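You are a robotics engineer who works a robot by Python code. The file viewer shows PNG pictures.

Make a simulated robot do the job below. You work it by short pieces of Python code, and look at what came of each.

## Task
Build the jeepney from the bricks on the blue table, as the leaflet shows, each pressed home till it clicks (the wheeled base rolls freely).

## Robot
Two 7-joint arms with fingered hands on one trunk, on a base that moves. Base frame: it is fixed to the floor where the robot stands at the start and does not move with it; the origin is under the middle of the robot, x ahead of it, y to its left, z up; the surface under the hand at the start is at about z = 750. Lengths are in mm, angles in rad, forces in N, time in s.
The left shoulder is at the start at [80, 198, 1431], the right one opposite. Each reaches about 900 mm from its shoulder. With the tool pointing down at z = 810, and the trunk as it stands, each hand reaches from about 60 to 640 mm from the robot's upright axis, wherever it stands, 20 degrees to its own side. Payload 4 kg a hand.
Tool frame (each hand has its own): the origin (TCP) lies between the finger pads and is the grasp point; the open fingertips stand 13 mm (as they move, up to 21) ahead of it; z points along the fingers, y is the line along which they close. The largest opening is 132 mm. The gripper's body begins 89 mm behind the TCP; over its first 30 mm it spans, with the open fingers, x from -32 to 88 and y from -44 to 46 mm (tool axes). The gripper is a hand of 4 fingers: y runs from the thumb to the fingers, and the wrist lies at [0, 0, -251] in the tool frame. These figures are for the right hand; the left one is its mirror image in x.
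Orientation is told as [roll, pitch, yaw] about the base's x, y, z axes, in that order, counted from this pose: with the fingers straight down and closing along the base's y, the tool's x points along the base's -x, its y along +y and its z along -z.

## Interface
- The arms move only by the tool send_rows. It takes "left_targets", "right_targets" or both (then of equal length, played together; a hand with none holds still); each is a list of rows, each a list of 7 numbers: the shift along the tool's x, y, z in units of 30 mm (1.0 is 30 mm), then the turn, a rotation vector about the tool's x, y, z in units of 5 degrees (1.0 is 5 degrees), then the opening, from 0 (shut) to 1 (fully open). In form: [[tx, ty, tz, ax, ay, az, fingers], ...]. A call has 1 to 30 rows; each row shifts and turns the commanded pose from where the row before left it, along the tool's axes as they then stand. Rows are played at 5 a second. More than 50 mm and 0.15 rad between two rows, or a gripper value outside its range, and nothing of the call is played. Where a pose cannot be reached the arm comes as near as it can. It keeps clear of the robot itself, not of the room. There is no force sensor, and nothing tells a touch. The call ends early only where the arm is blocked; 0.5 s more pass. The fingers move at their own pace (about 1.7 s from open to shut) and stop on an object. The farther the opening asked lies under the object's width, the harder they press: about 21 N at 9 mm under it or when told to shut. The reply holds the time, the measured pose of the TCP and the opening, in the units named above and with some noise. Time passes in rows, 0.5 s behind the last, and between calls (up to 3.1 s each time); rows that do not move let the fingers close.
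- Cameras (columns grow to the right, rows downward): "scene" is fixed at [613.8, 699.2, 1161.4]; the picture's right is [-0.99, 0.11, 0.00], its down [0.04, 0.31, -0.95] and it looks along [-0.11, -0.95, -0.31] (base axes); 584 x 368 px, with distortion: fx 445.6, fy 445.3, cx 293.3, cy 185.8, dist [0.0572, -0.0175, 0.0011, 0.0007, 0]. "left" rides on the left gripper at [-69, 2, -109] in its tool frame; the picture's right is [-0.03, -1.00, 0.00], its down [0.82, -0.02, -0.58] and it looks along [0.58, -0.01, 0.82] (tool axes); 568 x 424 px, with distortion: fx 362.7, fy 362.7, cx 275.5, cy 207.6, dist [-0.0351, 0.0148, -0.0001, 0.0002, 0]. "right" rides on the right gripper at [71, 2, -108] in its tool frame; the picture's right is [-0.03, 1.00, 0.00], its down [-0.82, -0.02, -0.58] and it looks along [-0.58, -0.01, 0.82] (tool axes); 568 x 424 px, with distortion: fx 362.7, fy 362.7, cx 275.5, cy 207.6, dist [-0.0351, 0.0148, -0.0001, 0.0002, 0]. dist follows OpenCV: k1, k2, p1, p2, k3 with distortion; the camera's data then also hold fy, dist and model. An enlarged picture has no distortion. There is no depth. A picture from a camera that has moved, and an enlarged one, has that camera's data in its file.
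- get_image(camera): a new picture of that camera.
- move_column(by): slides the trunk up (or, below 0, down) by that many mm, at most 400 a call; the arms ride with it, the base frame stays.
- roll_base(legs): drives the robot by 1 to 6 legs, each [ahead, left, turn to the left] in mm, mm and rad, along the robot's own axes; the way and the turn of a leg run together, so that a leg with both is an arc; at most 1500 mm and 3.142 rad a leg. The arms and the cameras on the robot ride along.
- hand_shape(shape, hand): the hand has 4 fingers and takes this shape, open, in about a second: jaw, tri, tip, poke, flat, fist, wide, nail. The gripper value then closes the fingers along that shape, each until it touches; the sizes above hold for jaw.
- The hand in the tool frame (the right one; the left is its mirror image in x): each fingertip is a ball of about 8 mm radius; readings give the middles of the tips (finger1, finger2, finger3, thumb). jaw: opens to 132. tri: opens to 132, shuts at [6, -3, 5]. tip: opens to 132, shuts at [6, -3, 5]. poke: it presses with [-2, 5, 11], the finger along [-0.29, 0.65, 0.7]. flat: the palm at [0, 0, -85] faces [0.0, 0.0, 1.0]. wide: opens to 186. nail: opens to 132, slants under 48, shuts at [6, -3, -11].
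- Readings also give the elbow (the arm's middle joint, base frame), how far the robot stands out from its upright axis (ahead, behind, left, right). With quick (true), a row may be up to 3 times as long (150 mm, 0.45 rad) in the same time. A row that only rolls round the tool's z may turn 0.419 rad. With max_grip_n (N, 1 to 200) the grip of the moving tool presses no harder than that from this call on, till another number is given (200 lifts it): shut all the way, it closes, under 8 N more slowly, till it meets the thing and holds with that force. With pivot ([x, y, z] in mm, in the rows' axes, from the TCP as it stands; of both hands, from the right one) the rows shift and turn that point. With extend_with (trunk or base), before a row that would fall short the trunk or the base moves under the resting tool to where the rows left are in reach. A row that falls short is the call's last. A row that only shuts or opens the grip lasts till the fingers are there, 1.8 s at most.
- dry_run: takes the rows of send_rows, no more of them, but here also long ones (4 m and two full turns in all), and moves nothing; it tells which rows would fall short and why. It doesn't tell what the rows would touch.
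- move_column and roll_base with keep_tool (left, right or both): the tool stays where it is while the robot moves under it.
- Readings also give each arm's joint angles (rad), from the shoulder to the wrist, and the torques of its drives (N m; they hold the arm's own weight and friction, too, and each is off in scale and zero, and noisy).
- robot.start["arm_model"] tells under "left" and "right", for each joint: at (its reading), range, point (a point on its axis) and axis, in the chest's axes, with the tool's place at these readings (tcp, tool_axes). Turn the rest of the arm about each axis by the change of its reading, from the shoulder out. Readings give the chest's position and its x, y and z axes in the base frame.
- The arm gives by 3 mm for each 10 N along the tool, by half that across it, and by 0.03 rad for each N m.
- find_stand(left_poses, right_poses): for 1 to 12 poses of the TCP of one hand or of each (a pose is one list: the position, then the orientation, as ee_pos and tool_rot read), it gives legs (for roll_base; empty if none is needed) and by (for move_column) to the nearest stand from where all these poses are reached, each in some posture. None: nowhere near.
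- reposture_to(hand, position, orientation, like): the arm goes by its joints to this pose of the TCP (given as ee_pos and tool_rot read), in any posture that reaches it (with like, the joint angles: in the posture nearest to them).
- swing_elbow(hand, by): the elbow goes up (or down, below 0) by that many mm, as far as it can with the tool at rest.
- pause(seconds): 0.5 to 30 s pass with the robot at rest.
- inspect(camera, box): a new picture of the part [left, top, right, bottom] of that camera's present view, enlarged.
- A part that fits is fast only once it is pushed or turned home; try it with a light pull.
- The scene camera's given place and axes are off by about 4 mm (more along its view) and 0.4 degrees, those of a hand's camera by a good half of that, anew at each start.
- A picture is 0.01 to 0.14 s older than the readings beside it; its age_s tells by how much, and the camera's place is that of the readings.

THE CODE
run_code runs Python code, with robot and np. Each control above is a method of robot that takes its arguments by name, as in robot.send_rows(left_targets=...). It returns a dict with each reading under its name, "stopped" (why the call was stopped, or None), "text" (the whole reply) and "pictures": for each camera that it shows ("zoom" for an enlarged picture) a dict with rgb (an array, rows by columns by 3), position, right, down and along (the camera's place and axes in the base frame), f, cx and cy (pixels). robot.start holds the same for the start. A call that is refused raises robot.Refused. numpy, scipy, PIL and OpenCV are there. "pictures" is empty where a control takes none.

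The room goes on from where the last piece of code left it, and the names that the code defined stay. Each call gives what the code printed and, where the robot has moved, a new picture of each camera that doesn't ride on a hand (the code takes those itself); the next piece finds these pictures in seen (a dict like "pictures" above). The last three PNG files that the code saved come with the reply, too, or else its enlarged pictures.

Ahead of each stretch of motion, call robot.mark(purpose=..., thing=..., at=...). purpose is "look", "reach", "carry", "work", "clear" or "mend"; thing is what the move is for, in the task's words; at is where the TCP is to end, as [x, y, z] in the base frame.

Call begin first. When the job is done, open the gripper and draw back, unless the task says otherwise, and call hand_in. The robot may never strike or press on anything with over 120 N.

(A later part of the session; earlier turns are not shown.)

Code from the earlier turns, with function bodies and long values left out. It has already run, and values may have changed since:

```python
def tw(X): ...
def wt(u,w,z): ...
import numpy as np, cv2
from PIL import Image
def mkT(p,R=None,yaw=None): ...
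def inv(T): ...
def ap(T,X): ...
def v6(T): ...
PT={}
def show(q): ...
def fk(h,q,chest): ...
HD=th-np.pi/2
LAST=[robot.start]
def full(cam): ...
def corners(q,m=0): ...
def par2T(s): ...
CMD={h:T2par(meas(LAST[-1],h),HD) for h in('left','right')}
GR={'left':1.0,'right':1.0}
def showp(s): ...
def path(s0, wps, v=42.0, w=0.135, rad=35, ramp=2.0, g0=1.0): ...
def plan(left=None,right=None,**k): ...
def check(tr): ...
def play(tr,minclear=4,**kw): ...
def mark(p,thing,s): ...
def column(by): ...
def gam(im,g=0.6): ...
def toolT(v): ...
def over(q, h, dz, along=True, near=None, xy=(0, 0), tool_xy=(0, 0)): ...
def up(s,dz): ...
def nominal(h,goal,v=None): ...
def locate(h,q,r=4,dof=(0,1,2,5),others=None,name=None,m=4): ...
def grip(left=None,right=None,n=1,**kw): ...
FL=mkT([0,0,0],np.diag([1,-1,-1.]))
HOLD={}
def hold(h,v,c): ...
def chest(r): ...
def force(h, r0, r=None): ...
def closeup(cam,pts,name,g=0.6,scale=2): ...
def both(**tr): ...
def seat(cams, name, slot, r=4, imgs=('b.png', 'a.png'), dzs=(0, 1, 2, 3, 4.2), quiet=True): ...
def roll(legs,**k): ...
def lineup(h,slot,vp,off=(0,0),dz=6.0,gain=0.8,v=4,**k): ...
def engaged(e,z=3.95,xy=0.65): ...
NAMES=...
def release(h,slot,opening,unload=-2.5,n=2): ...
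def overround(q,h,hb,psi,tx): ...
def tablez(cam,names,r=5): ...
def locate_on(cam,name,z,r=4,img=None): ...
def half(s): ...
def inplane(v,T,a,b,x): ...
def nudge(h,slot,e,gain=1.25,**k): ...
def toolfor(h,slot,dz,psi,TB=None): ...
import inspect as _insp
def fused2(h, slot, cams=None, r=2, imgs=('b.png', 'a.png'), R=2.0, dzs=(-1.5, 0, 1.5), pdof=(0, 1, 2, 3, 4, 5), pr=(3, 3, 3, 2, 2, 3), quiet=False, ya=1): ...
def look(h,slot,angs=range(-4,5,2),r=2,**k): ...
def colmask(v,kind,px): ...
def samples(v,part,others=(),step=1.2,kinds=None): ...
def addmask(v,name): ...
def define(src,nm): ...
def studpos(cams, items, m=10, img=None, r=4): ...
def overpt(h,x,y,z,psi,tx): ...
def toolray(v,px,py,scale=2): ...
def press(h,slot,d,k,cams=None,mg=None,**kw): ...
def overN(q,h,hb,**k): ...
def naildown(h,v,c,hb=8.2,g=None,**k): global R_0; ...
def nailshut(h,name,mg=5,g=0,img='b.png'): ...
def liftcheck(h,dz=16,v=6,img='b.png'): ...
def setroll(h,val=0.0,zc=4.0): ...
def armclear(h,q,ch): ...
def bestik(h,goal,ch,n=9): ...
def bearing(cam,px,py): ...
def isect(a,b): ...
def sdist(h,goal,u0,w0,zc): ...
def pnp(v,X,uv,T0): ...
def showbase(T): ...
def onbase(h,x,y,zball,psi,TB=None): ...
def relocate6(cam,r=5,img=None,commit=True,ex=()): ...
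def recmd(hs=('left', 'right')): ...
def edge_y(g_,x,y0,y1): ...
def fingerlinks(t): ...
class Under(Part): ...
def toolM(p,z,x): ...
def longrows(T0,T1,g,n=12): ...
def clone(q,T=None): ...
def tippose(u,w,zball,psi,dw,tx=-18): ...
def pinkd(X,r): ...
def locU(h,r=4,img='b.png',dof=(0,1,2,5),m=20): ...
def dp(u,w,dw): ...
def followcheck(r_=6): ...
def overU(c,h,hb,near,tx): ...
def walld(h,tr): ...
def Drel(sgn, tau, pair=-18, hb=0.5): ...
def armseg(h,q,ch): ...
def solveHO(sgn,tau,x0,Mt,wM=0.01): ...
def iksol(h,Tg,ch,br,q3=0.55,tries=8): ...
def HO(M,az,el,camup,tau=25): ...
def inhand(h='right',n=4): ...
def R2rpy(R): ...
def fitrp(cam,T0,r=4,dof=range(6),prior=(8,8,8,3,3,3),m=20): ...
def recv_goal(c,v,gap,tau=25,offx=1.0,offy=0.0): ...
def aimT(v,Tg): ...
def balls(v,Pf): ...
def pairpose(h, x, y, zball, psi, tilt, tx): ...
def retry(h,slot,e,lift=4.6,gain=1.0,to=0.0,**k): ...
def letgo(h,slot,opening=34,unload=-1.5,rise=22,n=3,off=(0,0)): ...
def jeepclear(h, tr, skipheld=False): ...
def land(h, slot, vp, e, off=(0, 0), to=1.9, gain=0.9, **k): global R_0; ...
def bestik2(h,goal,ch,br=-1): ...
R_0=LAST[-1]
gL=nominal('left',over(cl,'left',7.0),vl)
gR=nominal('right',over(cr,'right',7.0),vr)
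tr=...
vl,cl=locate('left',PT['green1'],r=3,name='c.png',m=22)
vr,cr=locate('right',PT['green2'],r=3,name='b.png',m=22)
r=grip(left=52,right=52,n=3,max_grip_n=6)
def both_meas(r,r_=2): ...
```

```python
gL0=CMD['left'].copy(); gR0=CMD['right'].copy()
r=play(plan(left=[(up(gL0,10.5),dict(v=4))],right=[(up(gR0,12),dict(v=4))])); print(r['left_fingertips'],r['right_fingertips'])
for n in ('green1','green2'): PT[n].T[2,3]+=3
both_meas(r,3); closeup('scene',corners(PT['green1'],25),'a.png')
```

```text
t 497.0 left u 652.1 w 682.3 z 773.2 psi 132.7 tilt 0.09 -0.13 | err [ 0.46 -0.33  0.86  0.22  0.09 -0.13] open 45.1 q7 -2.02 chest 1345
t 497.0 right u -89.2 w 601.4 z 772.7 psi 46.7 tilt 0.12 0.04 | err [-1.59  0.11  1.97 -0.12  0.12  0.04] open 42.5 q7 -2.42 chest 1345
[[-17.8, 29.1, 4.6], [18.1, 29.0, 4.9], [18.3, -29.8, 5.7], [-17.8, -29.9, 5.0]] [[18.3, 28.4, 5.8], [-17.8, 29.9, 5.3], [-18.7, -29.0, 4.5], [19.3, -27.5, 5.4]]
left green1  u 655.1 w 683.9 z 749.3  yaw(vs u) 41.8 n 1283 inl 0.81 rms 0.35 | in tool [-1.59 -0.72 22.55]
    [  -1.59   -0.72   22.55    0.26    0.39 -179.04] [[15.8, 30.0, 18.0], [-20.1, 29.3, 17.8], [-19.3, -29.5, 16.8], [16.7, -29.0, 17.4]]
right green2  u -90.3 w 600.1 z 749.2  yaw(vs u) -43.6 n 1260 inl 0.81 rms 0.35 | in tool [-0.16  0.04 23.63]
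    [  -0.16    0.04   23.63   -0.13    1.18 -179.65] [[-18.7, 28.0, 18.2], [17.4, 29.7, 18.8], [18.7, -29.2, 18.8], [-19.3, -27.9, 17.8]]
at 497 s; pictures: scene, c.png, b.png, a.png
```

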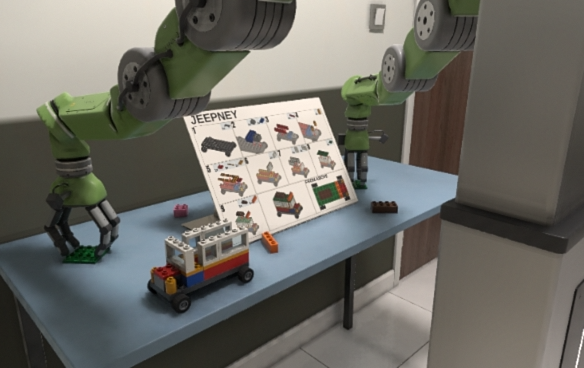

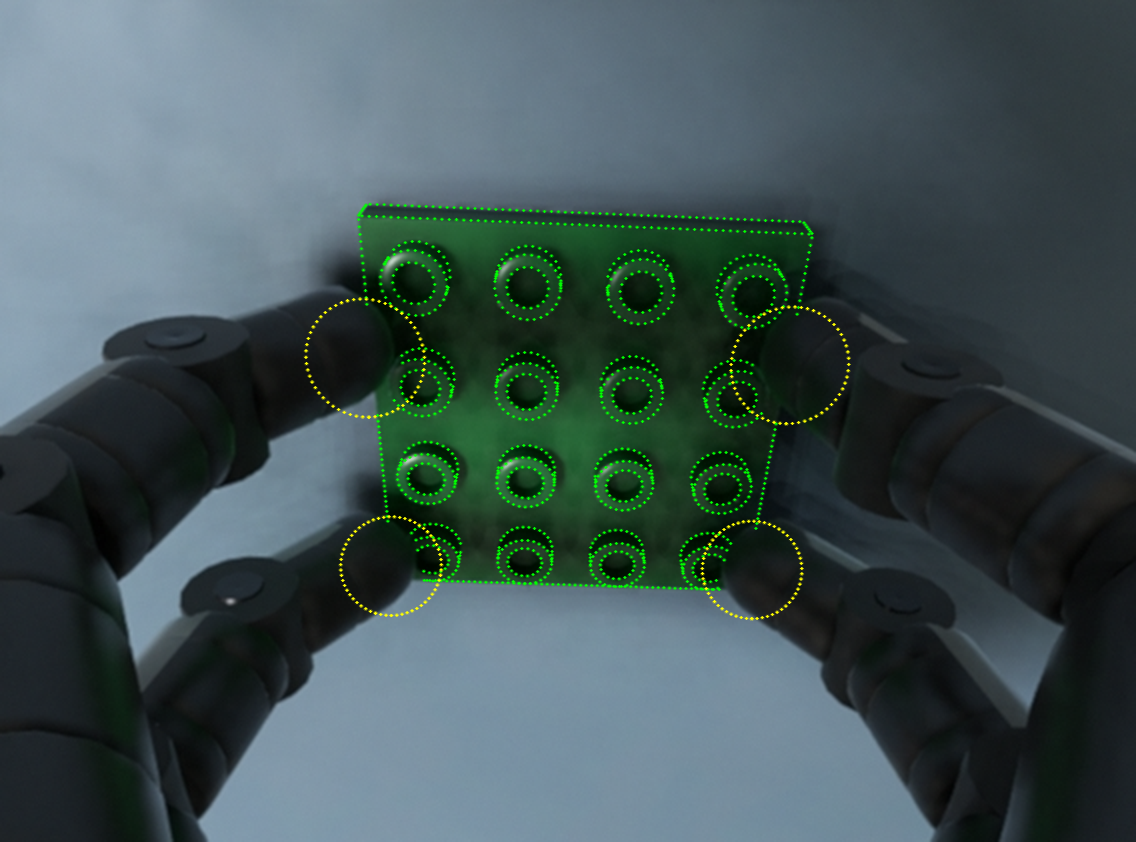

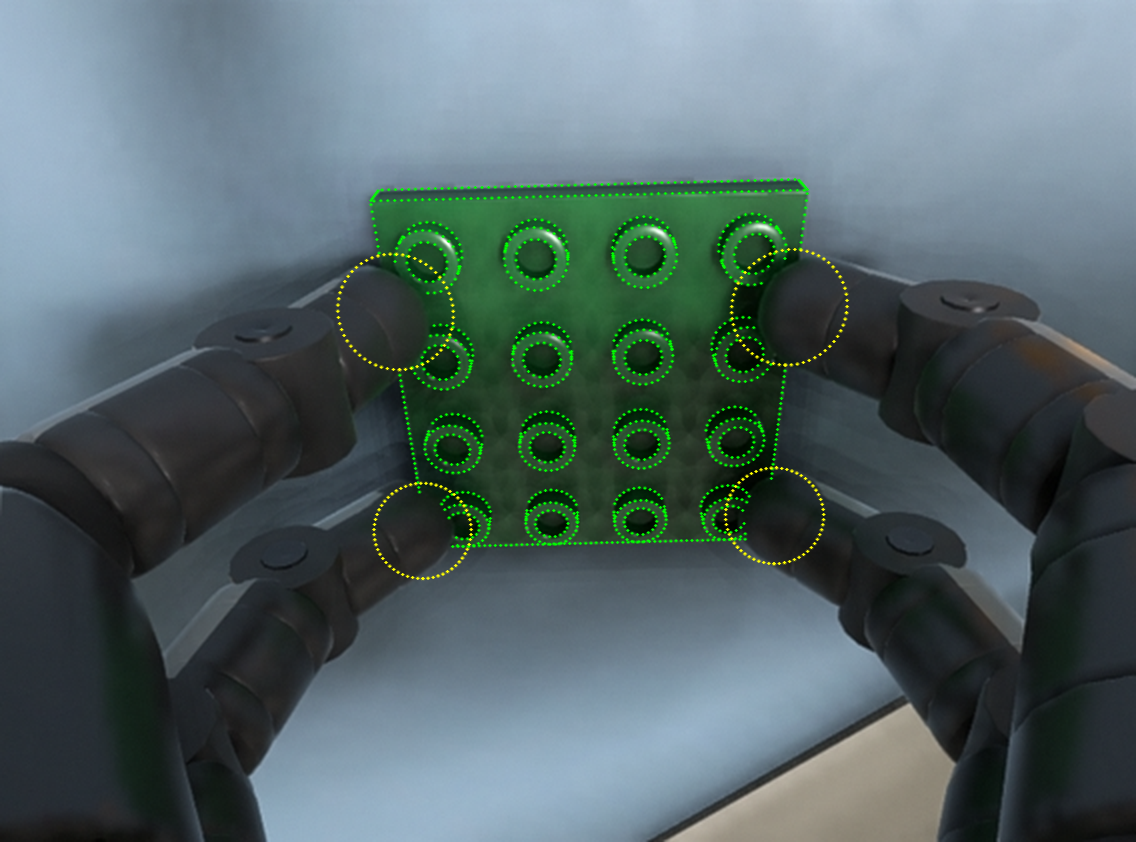

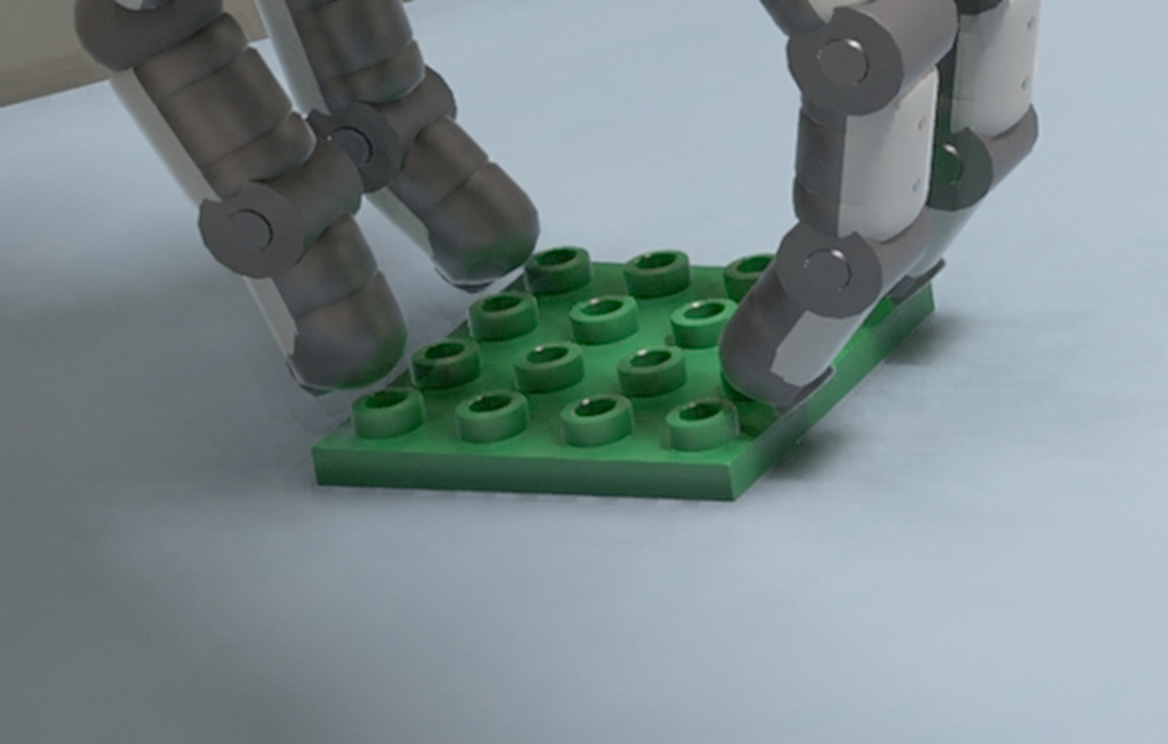

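```python
HOLD.clear()
vs=full('scene')
im=np.array(Image.fromarray(vs.rgb).resize((1168,736),Image.LANCZOS))
def drawline(im,v,a,b,col=(255,0,0),sc=2,n=60):
    for t in np.linspace(0,1,n):
        u=(v.proj(np.atleast_2d(a+(b-a)*t))[0]+0.5)*sc-0.5
        if np.all(np.abs(u)<5000): cv2.circle(im,(int(u[0]),int(u[1])),1,col,-1)
zt=749.
Cs=[wt(790,347,zt),wt(-400,347,zt),wt(-400,863.5,zt),wt(790,863.5,zt)]
for i in range(4): drawline(im,vs,Cs[i],Cs[(i+1)%4])
Image.fromarray(im).save('a.png')
closeup('scene',[wt(-440,330,770),wt(-300,420,720),wt(-400,520,749)],'b.png',g=1.0)
print(LAST[-1]['left_fingertips'])
vl=full('left'); Image.fromarray(vl.rgb).resize((1136,848),Image.LANCZOS).save('c.png')
```

```text
[[-17.8, 29.1, 4.6], [18.1, 29.0, 4.9], [18.3, -29.8, 5.7], [-17.8, -29.9, 5.0]]
at 497 s; pictures: a.png, b.png, c.png
```

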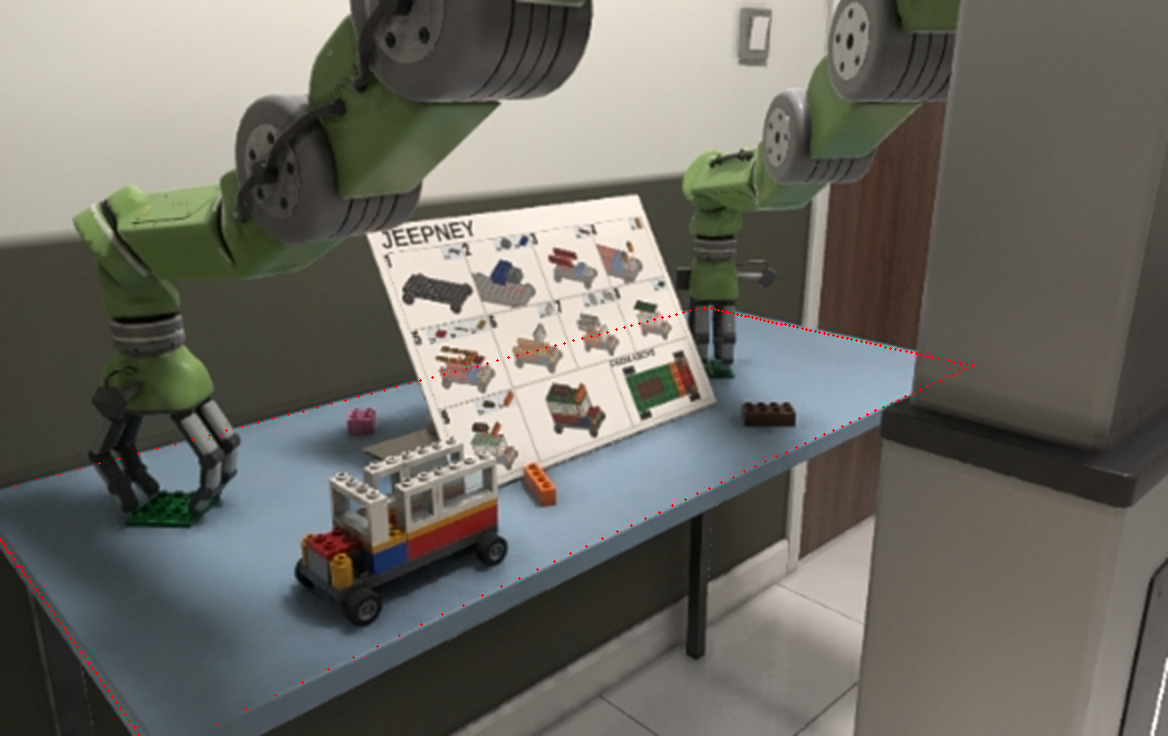

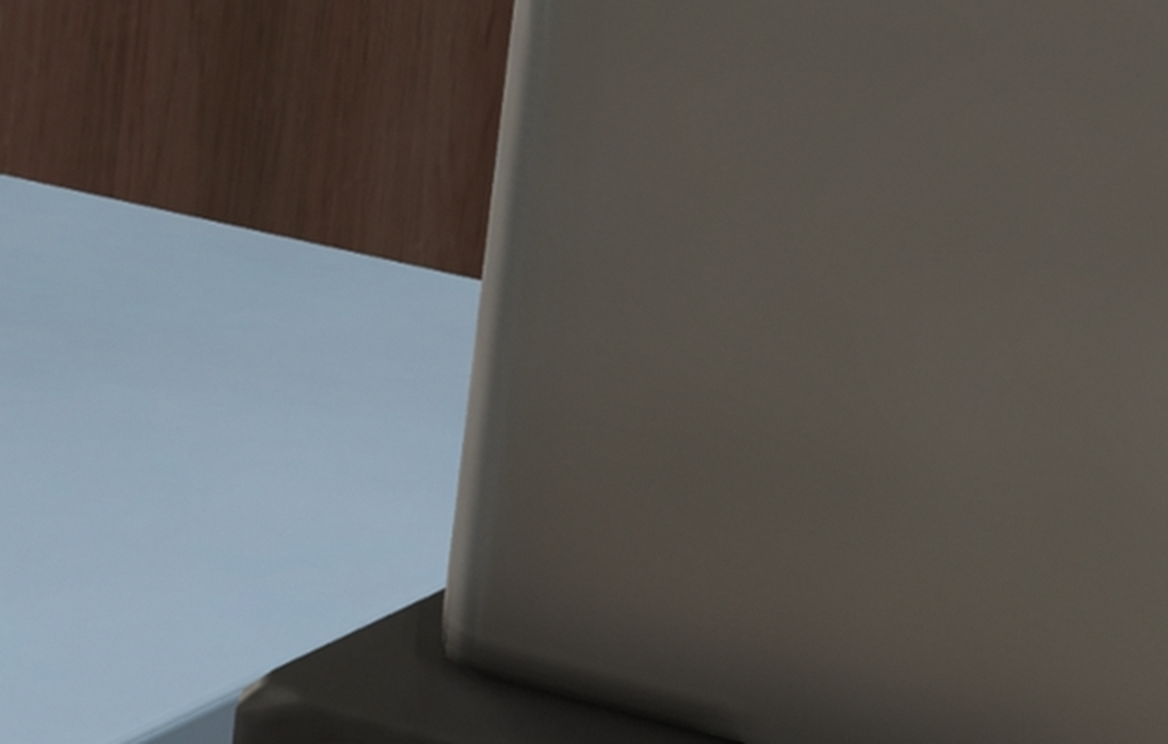

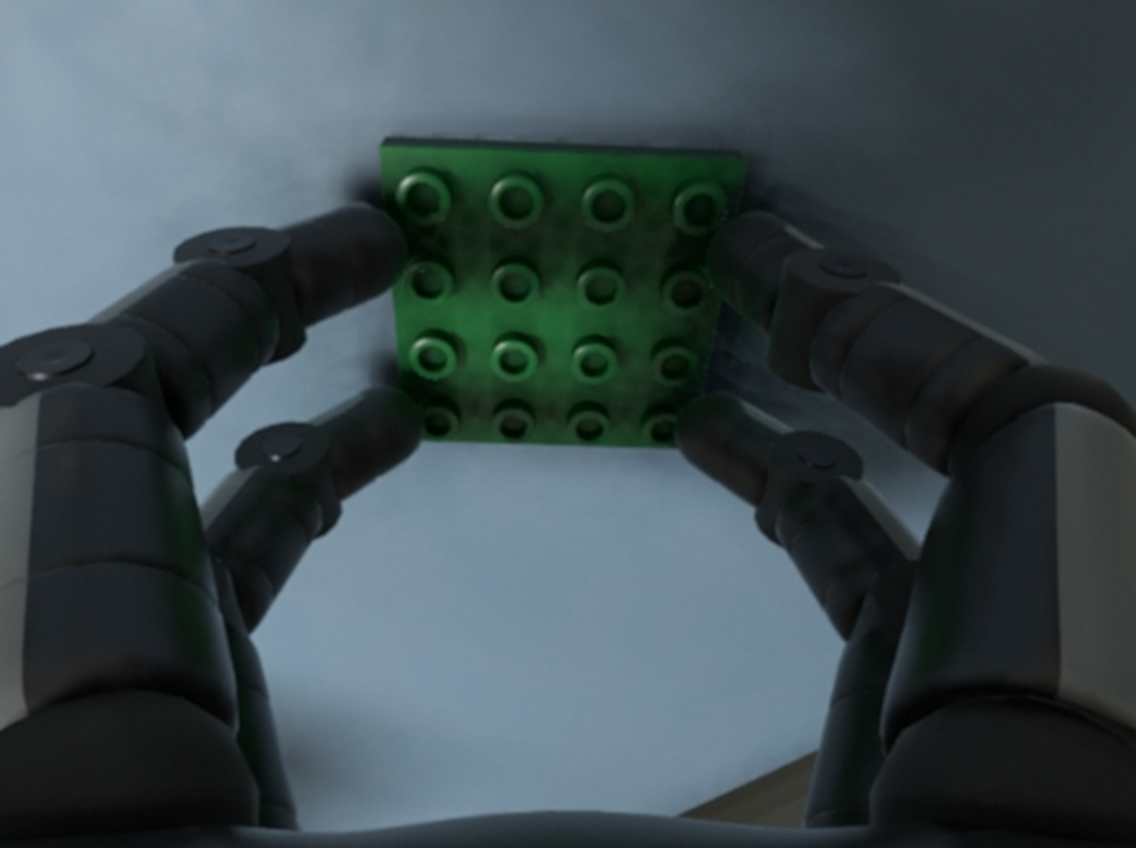

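```python
vl,cl=locate('left',PT['green1'],r=2,m=22); vr,cr=locate('right',PT['green2'],r=2,m=22); PT['green1'].T=cl.T.copy(); PT['green2'].T=cr.T.copy()
CL=np.array([788.,347.]); bL=np.array([-1,1])/2**.5
gLn=nominal('left',over(cl,'left',12.3),vl); gRn=nominal('right',over(cr,'right',12.3),vr); print(showp(gLn),'|',showp(gRn))
dL=tw(gLn[:3])[:2]-tw(cl.T[:3,3])[:2]; dR=tw(gRn[:3])[:2]-tw(cr.T[:3,3])[:2]; print(dL,dR)
def at(s,uw,psi=None):
    x=np.array(s,float); x[:3]=wt(uw[0],uw[1],s[2]); 
    if psi is not None: x[3]=HD+np.radians(psi)
    return x
pL1=at(gLn,CL+bL*100+dL,134.5); pL2=at(gLn,CL+bL*48+dL,134.5); pR=at(gRn,(-175,450),45)
trL=path(CMD['left'],[(gLn,dict(v=2.5,r=0)),(pL1,dict(v=16,r=25)),(pL2,dict(v=10))],g0=GR['left'])
trR=path(CMD['right'],[(gRn,dict(v=2.5,r=0)),(pR,dict(v=11))],g0=GR['right'])
tr=both(left=trL,right=trR); check(tr); print(min(jeepclear('left',trL)))
ch=chest(LAST[-1])
for q3 in (0.3,0.5,0.7,0.9):
    q=iksol('left',par2T(at(gLn,CL+bL*8,135)),ch,-1,q3); print(q.round(2),(tw(fk('left',q,ch)[1][2])-tw(ch[:3,3])).round())
print(iksol('right',par2T(pR),ch,-1,0.5).round(2),iksol('right',par2T(pR),mkT([0,0,80])@ch,-1,0.5).round(2))
```

```text
left green1  u 655.1 w 683.9 z 749.3  yaw(vs u) 41.8 n 1284 inl 0.82 rms 0.34 | in tool [-1.57 -0.72 22.57]
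right green2  u -90.3 w 600.2 z 749.2  yaw(vs u) -43.6 n 1264 inl 0.82 rms 0.34 | in tool [-0.2   0.05 23.64]
u 653.4 w 682.1 z 767.1 psi 131.6 tilt 0.00 0.00 | u -87.3 w 601.3 z 764.4 psi 46.5 tilt 0.00 0.00
[-1.71 -1.78] [2.97 1.18]
left 27 rows; clearance leaflet/other hand (np.float64(170.3), np.float64(620.0))
right 27 rows; clearance leaflet/other hand (np.float64(42.4), np.float64(620.0))
every row is in reach
left fingertips at the last pose, as now bent (base frame): [[798.0, 175.0, 761.0], [793.0, 139.0, 760.0], [858.0, 129.0, 761.0], [864.0, 165.0, 761.0]]
right fingertips at the last pose, as now bent (base frame): [[117.0, -429.0, 760.0], [153.0, -434.0, 760.0], [144.0, -500.0, 760.0], [107.0, -494.0, 760.0]]
6.6
[ 0.81 -0.33  0.3   1.73  0.71 -2.09 -2.46] [ 158.   40. -159.]
[ 0.81 -0.44  0.5   1.6   0.68 -2.04 -2.49] [ 147.   29. -152.]
[ 0.81 -0.54  0.7   1.46  0.65 -1.97 -2.52] [ 136.   18. -144.]
[ 0.81 -0.64  0.9   1.3   0.61 -1.9  -2.56] [ 126.    9. -134.]
[ 0.89  0.16  0.5   0.85  0.58 -1.83 -2.67] [ 0.89  0.32  0.5   0.32  0.38 -1.34 -2.87]
at 497 s; pictures: scene, 2054_zoom.png, 2056_zoom.png
```

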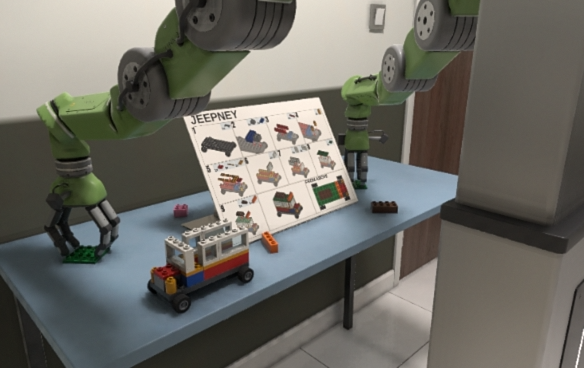

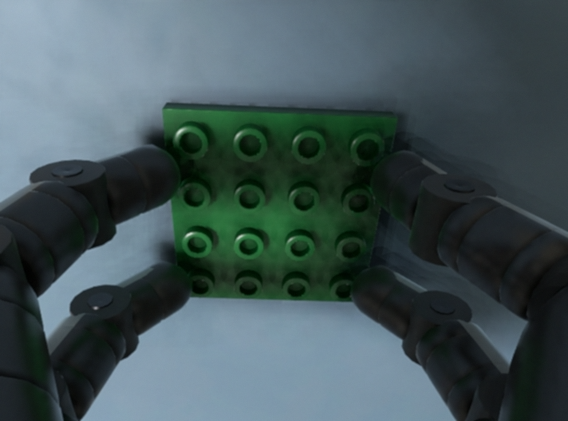

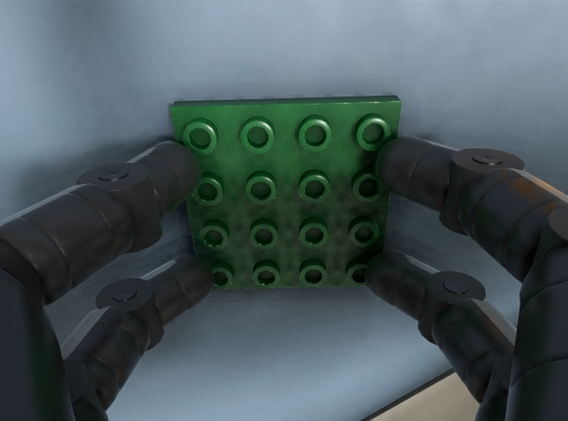

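```python
R_0=LAST[-1]
mark('mend','green roof plates (slide them to the table corners to get a grip)',pL2)
r=play(plan(left=[(gLn,dict(v=2.5))],right=[(up(gRn,0.5),dict(v=2.5))])); print(force('left',R_0),force('right',R_0))
def both_meas(r,r_=2,hs=('left','right')):
    out={}
    for h,n,img in (('left','green1','c.png'),('right','green2','b.png')):
        if h not in hs: continue
        if h in HOLD: PT[n].T=toolT(full(h))@HOLD[h][1]
        v,c=locate(h,PT[n],r=r_,name=img,m=22,dof=range(6)); print('   ',v6(inv(toolT(v))@c.T@FL),ap(inv(c.T)@toolT(v),np.array(r[h+'_fingertips'])).round(1).tolist()); hold(h,v,c); out[h]=(v,c)
    return out
o=both_meas(r); closeup('scene',corners(PT['green1'],25),'a.png')
```

```text
t 498.7 left u 653.7 w 681.5 z 768.7 psi 131.8 tilt -0.35 0.01 | err [ 0.39 -0.59  1.63  0.19 -0.35  0.01] open 51.3 q7 -2.05 chest 1345
t 498.7 right u -89.5 w 601.4 z 769.4 psi 46.4 tilt -0.03 0.23 | err [-2.21  0.02  4.51 -0.15 -0.03  0.23] open 52.1 q7 -2.42 chest 1345
[-0.97  0.86  2.85] [ 1.49 -1.43  4.77]
left green1  u 654.9 w 682.7 z 749.1  yaw(vs u) 41.9 n 1372 inl 0.76 rms 0.37 | in tool [-0.01  0.18 18.56]
    [ -0.01   0.18  18.56  -0.71  -0.12 179.97] [[18.5, 33.7, 13.8], [-17.9, 33.5, 13.7], [-17.9, -34.5, 13.9], [17.6, -34.1, 12.5]]
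right green2  u -92.1 w 600.0 z 748.7  yaw(vs u) -43.4 n 1384 inl 0.76 rms 0.36 | in tool [-0.56  0.42 20.04]
    [ -0.56   0.42  20.04  -0.2   -0.55 179.78] [[-18.8, 34.1, 15.7], [17.0, 33.9, 15.4], [17.8, -35.1, 15.5], [-18.4, -34.1, 14.4]]
at 499 s; pictures: scene, c.png, b.png, a.png
```

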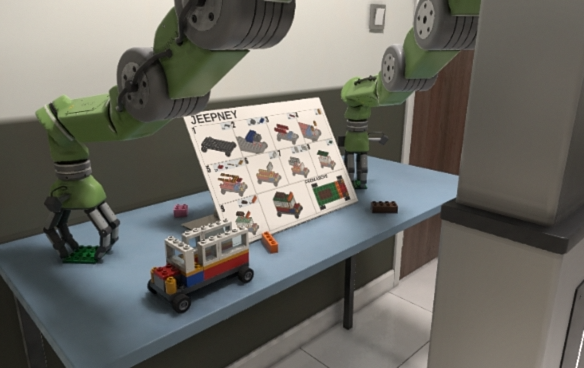

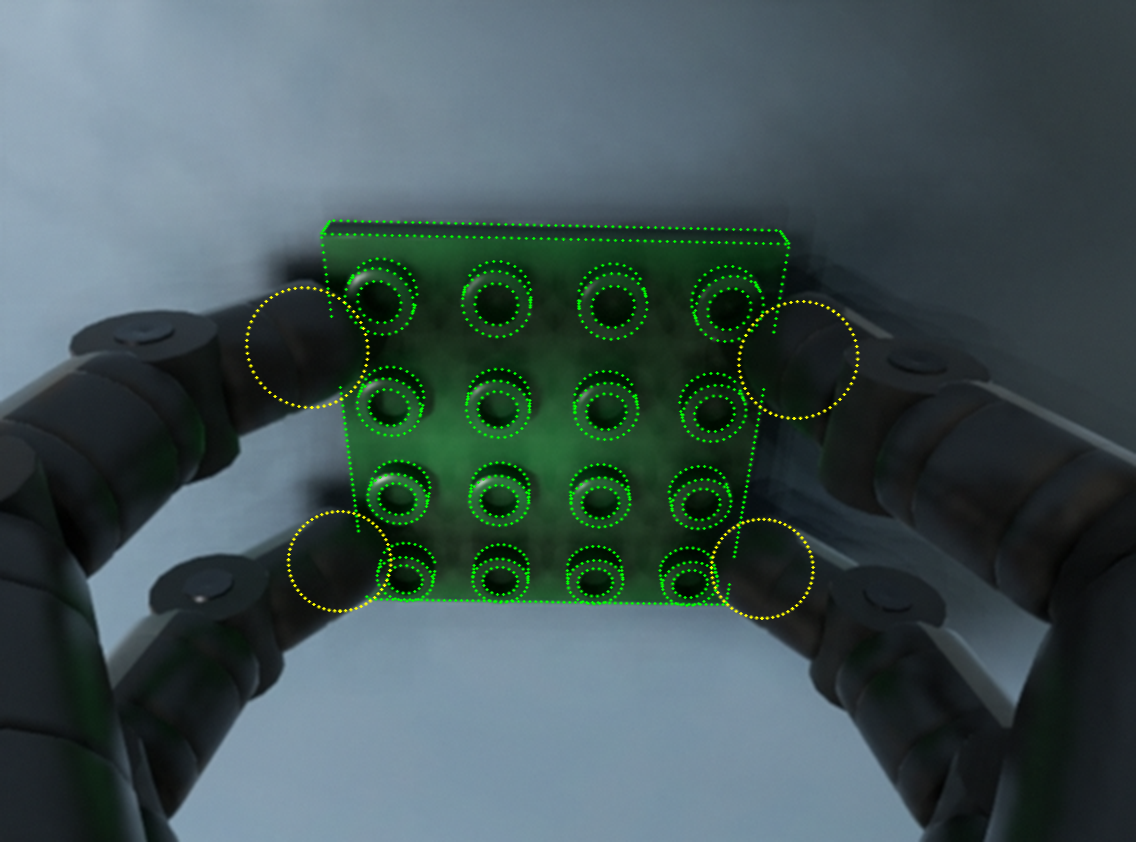

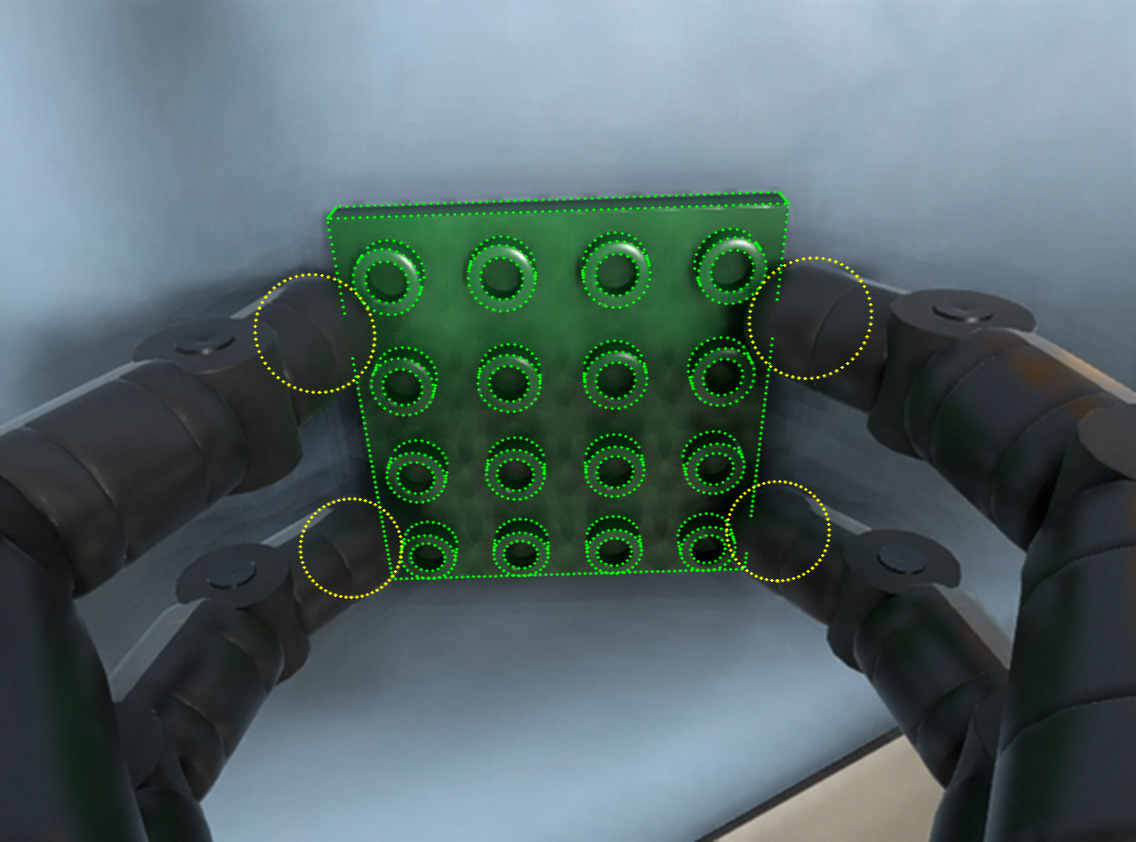

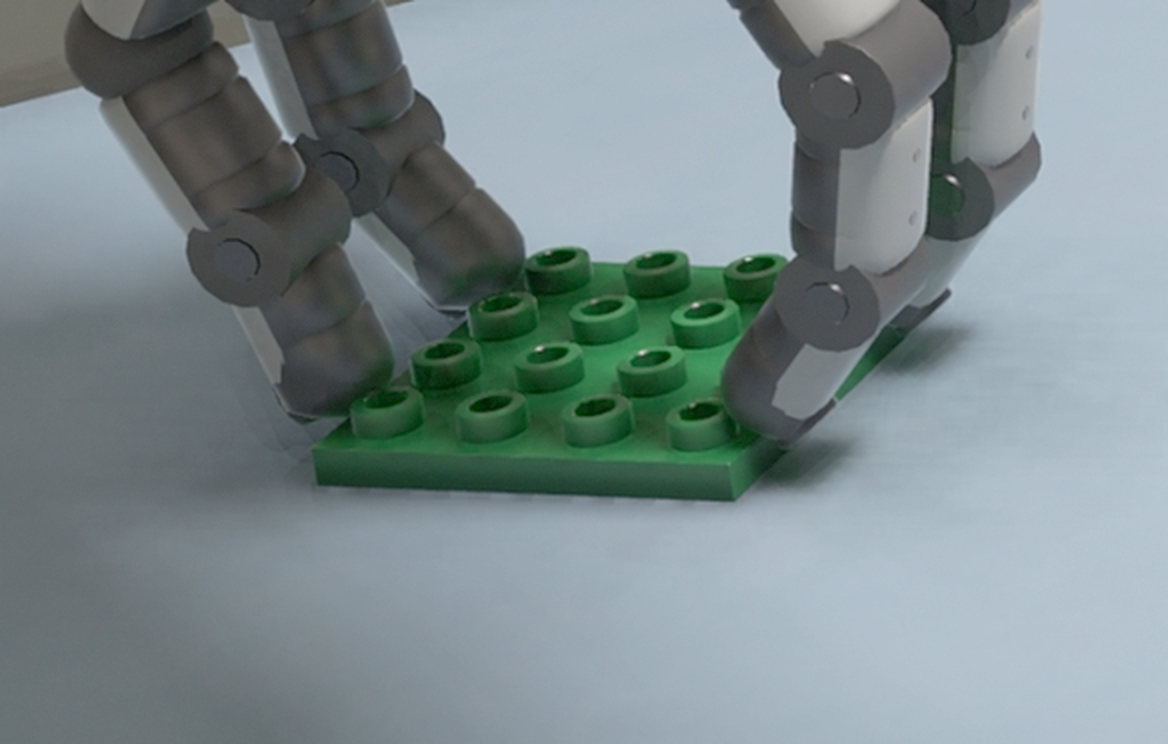

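```python
gLn=up(CMD['left'],-0.7)
pL1=at(gLn,(742,520),134); pL2=at(gLn,CL+bL*50+dL,134.7); pR=at(CMD['right'],(-150,440),45)
trL=path(CMD['left'],[(pL1,dict(v=17,r=60)),(pL2,dict(v=13))],g0=GR['left'],ramp=3)
trR=path(CMD['right'],[(pR,dict(v=9))],g0=GR['right'],ramp=3)
tr=both(left=trL,right=trR); print(len(trL),len(trR),min(jeepclear('left',trL)))
r=play(tr); print(force('left',R_0),r['left_joint angles'],r['right_joint angles'])
o=both_meas(r,3)
vl=full('left'); Image.fromarray(gam(vl.rgb,0.7)).resize((1136,848),Image.LANCZOS).save('a.png')
```

```text
25 23 48.2
t 504.0 left u 750.6 w 380.7 z 769.5 psi 134.7 tilt -0.45 -0.28 | err [-0.37  0.12  3.13  0.05 -0.45 -0.28] open 51.9 q7 -2.37 chest 1344
t 504.0 right u -152.4 w 440.9 z 768.6 psi 44.9 tilt -0.26 0.21 | err [-2.4   0.88  3.71 -0.15 -0.26  0.21] open 51.7 q7 -2.63 chest 1344
[ 21.54  23.19 -19.73] [0.67, -0.496, 0.604, 1.534, 0.67, -2.0, -2.368] [0.869, 0.016, 0.614, 0.92, 0.595, -1.873, -2.627]
left green1  u 752.2 w 384.8 z 749.2  yaw(vs u) 45.4 n 1375 inl 0.7 rms 0.39 | in tool [ 0.99 -0.26 18.49]
    [  0.99  -0.26  18.49  -0.69   0.56 179.56] [[19.8, 34.1, 13.4], [-16.6, 34.2, 13.4], [-17.2, -33.8, 14.0], [19.6, -33.9, 14.0]]
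right green2  u -153.2 w 441.0 z 749.1  yaw(vs u) -45.7 n 1387 inl 0.75 rms 0.36 | in tool [-2.62  0.1  20.38]
    [  -2.62    0.1    20.38    0.19   -0.01 -179.57] [[-21.2, 34.2, 15.8], [15.7, 34.2, 15.1], [16.2, -34.5, 16.0], [-20.0, -33.9, 14.9]]
at 504 s; pictures: scene, c.png, b.png, a.png
```

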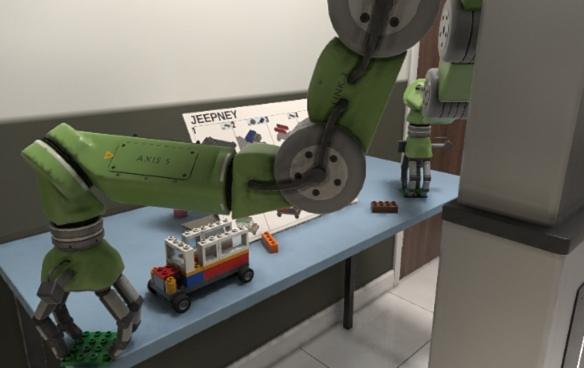

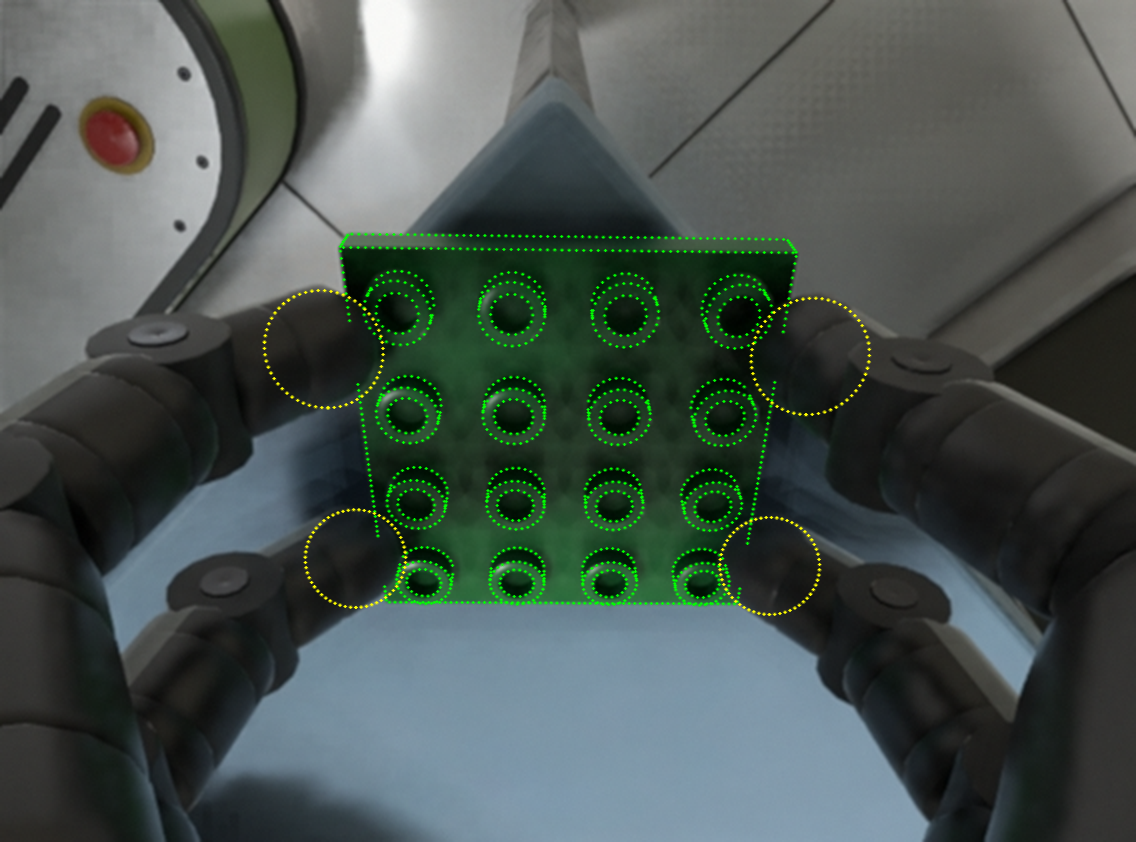

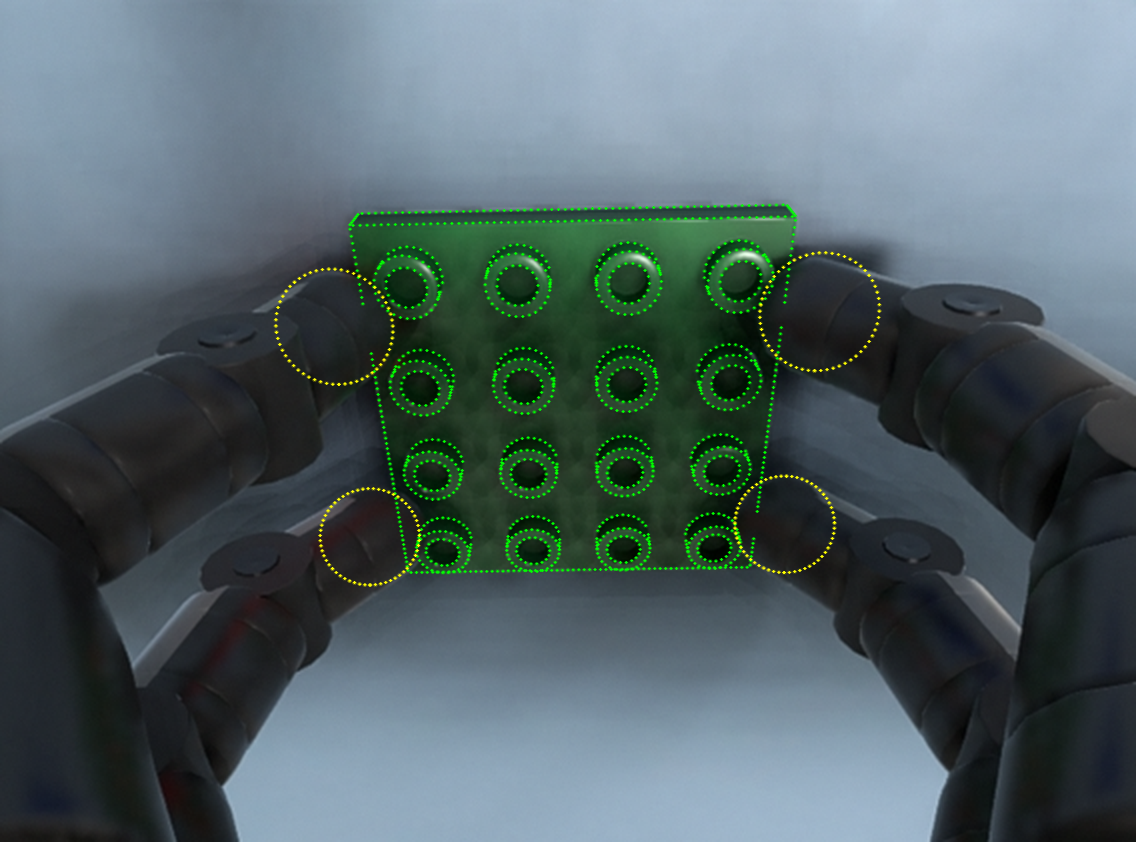

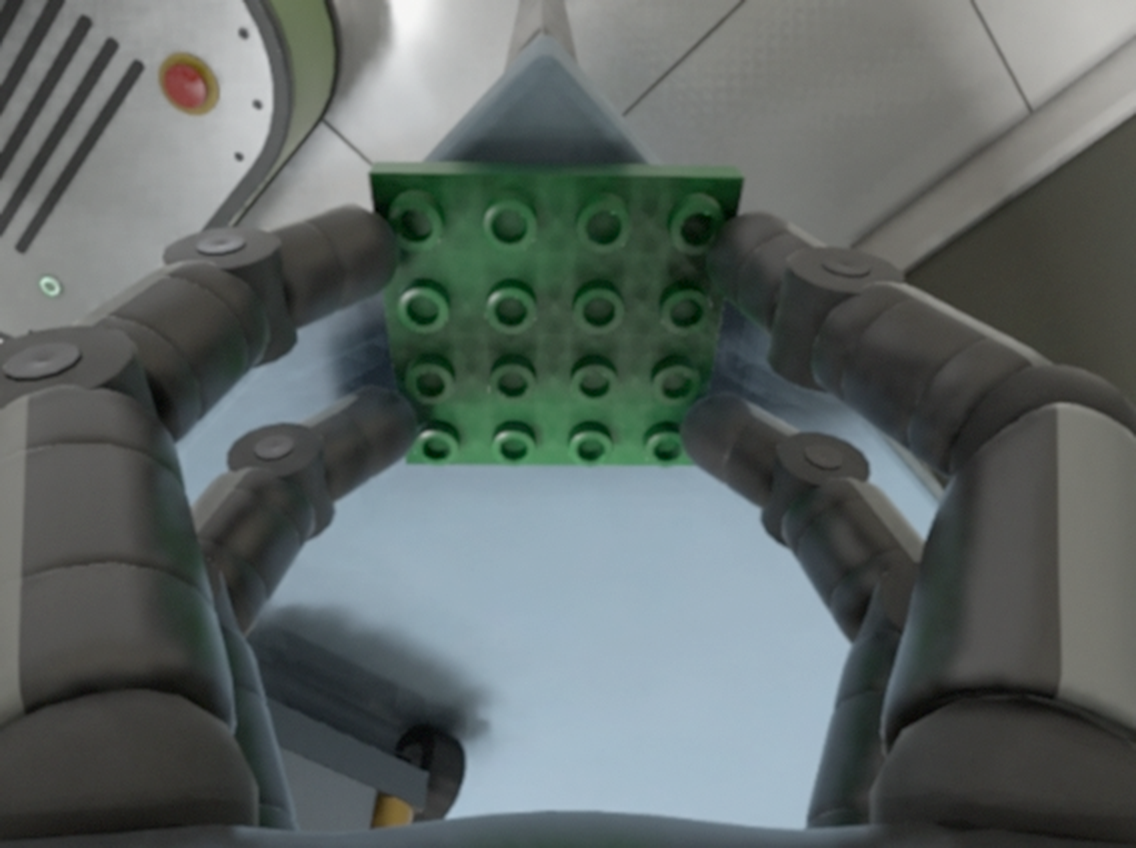

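```python
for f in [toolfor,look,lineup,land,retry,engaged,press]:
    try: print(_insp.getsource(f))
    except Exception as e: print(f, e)
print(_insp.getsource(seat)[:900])
for n,q in PT.items(): print(n,q.nx,q.ny,getattr(q,'h',None),show(q))
print(HOLD.keys(),GR,{h:showp(CMD[h]) for h in CMD})
print(NAMES)
```

```text
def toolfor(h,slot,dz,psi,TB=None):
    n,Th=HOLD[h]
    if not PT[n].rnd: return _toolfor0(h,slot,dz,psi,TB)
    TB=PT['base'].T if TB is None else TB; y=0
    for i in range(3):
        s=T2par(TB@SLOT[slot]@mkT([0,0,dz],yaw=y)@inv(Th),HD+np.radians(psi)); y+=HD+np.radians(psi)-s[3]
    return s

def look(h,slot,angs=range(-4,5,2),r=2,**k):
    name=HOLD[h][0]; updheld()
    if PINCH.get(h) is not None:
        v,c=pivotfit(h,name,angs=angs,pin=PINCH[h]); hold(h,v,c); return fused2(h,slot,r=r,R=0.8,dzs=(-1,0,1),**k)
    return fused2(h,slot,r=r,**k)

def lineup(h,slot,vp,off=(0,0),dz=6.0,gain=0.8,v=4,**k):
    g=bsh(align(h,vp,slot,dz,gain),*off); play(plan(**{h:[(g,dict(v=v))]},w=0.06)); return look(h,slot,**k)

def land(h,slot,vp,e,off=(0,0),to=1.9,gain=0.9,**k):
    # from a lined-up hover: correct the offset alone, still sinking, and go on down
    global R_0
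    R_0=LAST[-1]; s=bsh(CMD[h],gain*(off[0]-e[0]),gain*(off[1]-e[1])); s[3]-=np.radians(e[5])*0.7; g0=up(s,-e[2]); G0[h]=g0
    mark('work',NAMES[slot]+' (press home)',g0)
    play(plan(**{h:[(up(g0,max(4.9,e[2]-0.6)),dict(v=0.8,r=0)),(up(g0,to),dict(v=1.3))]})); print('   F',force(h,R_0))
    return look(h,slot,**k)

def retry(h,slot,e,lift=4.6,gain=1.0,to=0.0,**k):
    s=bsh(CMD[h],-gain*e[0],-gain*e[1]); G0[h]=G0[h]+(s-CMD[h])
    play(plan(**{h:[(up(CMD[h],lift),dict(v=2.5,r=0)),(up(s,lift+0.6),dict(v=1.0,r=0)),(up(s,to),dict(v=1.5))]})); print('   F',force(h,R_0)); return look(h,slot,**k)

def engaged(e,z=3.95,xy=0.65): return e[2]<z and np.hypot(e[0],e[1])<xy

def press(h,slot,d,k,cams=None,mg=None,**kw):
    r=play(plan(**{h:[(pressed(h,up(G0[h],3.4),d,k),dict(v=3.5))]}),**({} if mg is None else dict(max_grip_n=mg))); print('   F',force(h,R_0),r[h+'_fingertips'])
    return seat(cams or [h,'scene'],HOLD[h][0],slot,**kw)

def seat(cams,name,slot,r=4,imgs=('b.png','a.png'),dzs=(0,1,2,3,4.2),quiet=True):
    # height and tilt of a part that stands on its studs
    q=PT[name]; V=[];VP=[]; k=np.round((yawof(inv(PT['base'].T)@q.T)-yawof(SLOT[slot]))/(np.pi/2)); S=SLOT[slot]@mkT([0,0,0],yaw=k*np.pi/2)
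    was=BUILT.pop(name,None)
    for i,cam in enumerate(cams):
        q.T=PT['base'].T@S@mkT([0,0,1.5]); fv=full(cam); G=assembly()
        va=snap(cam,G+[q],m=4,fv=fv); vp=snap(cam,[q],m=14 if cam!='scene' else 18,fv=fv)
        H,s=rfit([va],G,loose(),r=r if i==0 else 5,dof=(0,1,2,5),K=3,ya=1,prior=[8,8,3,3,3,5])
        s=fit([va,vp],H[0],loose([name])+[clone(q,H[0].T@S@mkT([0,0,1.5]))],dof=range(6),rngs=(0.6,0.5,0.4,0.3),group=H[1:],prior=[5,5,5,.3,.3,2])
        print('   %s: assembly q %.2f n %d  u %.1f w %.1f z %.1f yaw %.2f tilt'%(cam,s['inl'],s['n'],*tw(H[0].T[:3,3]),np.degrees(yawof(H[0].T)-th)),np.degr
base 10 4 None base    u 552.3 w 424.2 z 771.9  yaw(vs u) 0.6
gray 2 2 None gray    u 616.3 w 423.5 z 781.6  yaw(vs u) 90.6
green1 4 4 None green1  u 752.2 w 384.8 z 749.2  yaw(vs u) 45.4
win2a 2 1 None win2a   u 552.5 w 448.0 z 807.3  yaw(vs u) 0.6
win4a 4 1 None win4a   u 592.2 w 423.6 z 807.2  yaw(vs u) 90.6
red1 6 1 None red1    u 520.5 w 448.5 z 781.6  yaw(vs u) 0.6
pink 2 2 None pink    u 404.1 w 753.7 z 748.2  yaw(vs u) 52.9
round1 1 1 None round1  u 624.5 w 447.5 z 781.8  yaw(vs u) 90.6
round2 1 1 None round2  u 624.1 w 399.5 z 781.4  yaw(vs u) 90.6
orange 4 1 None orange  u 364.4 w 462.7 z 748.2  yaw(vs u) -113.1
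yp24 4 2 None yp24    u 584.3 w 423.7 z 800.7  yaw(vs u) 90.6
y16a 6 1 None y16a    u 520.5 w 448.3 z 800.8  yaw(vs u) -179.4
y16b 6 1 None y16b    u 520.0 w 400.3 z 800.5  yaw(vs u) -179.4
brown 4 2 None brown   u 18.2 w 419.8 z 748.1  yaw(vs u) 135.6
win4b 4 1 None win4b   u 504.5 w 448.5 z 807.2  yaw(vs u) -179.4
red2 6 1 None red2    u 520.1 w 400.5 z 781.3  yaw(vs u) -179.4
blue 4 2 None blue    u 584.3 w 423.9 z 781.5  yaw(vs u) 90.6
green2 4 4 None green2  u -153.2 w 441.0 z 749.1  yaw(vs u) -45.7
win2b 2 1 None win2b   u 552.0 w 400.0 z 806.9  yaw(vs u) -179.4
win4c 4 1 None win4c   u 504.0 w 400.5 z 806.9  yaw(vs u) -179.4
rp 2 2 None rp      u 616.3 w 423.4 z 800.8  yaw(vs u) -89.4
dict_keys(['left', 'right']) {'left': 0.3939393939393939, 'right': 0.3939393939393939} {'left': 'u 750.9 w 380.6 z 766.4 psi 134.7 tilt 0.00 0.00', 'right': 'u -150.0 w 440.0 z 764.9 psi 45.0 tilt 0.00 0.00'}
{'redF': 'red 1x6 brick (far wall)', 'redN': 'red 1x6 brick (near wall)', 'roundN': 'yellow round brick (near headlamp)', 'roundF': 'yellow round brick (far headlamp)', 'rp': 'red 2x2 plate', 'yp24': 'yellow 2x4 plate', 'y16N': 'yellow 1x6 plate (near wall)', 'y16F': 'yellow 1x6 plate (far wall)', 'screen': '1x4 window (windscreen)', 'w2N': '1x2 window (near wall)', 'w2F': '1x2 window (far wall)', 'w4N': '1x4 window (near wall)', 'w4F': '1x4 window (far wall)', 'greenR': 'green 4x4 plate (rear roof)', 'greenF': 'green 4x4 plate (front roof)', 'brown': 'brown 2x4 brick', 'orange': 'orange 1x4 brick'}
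at 504 s; pictures: none, as the robot has not moved
```

```python
for cam,n in (('scene','a.png'),('left','b.png'),('right','c.png')):
    v=full(cam); Image.fromarray(gam(v.rgb,0.8)).resize((v.w*2,v.h*2),Image.LANCZOS).save(n)
print(LAST[-1]['text'])
```

```text
clock: 504.0
left_ee_pos: [828.2, 149.5, 769.5]
left_tool_rot: [-0.006, 0.007, 1.429]
left_gripper_width: 51.9
left_shape: tip
left_fingertips: [[-18.4, 33.9, 4.7], [18.0, 33.7, 5.0], [18.0, -34.3, 4.8], [-18.8, -34.1, 4.6]]
left_joint angles: [0.67, -0.496, 0.604, 1.534, 0.67, -2.0, -2.368]
left_joint torques: [0.96, 2.23, 5.72, 3.85, -0.35, -0.4, -0.12]
left_elbow: [528.7, 227.1, 1032.2]
right_ee_pos: [144.6, -443.5, 768.6]
right_tool_rot: [-0.005, 0.003, -0.14]
right_gripper_width: 51.7
right_shape: jaw
right_fingertips: [[18.4, 34.5, 4.6], [-18.5, 34.2, 5.2], [-18.5, -34.5, 4.3], [17.7, -33.7, 5.5]]
right_joint angles: [0.869, 0.016, 0.614, 0.92, 0.595, -1.873, -2.627]
right_joint torques: [1.29, 9.91, 10.23, 6.55, -0.52, -0.22, 0.0]
right_elbow: [213.8, -143.3, 1061.6]
left joints allow a turn about the tool's z of: [0.698, -5.061]
right joints allow a turn about the tool's z of: [5.76, -0.349]
trunk travel left (down, up): [-755.0, 85.0]
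robot x, y, heading: [351.2, 166.5, -0.921]
stands out: [429.0, 275.0, 444.0, 604.0]
chest position: [349.8, 165.8, 1344.2]
chest axes: [[0.604, -0.797, -0.0009], [0.797, 0.604, 0.0005], [0.0001, -0.001, 1.0]]
at 504 s; pictures: a.png, b.png, c.png
```

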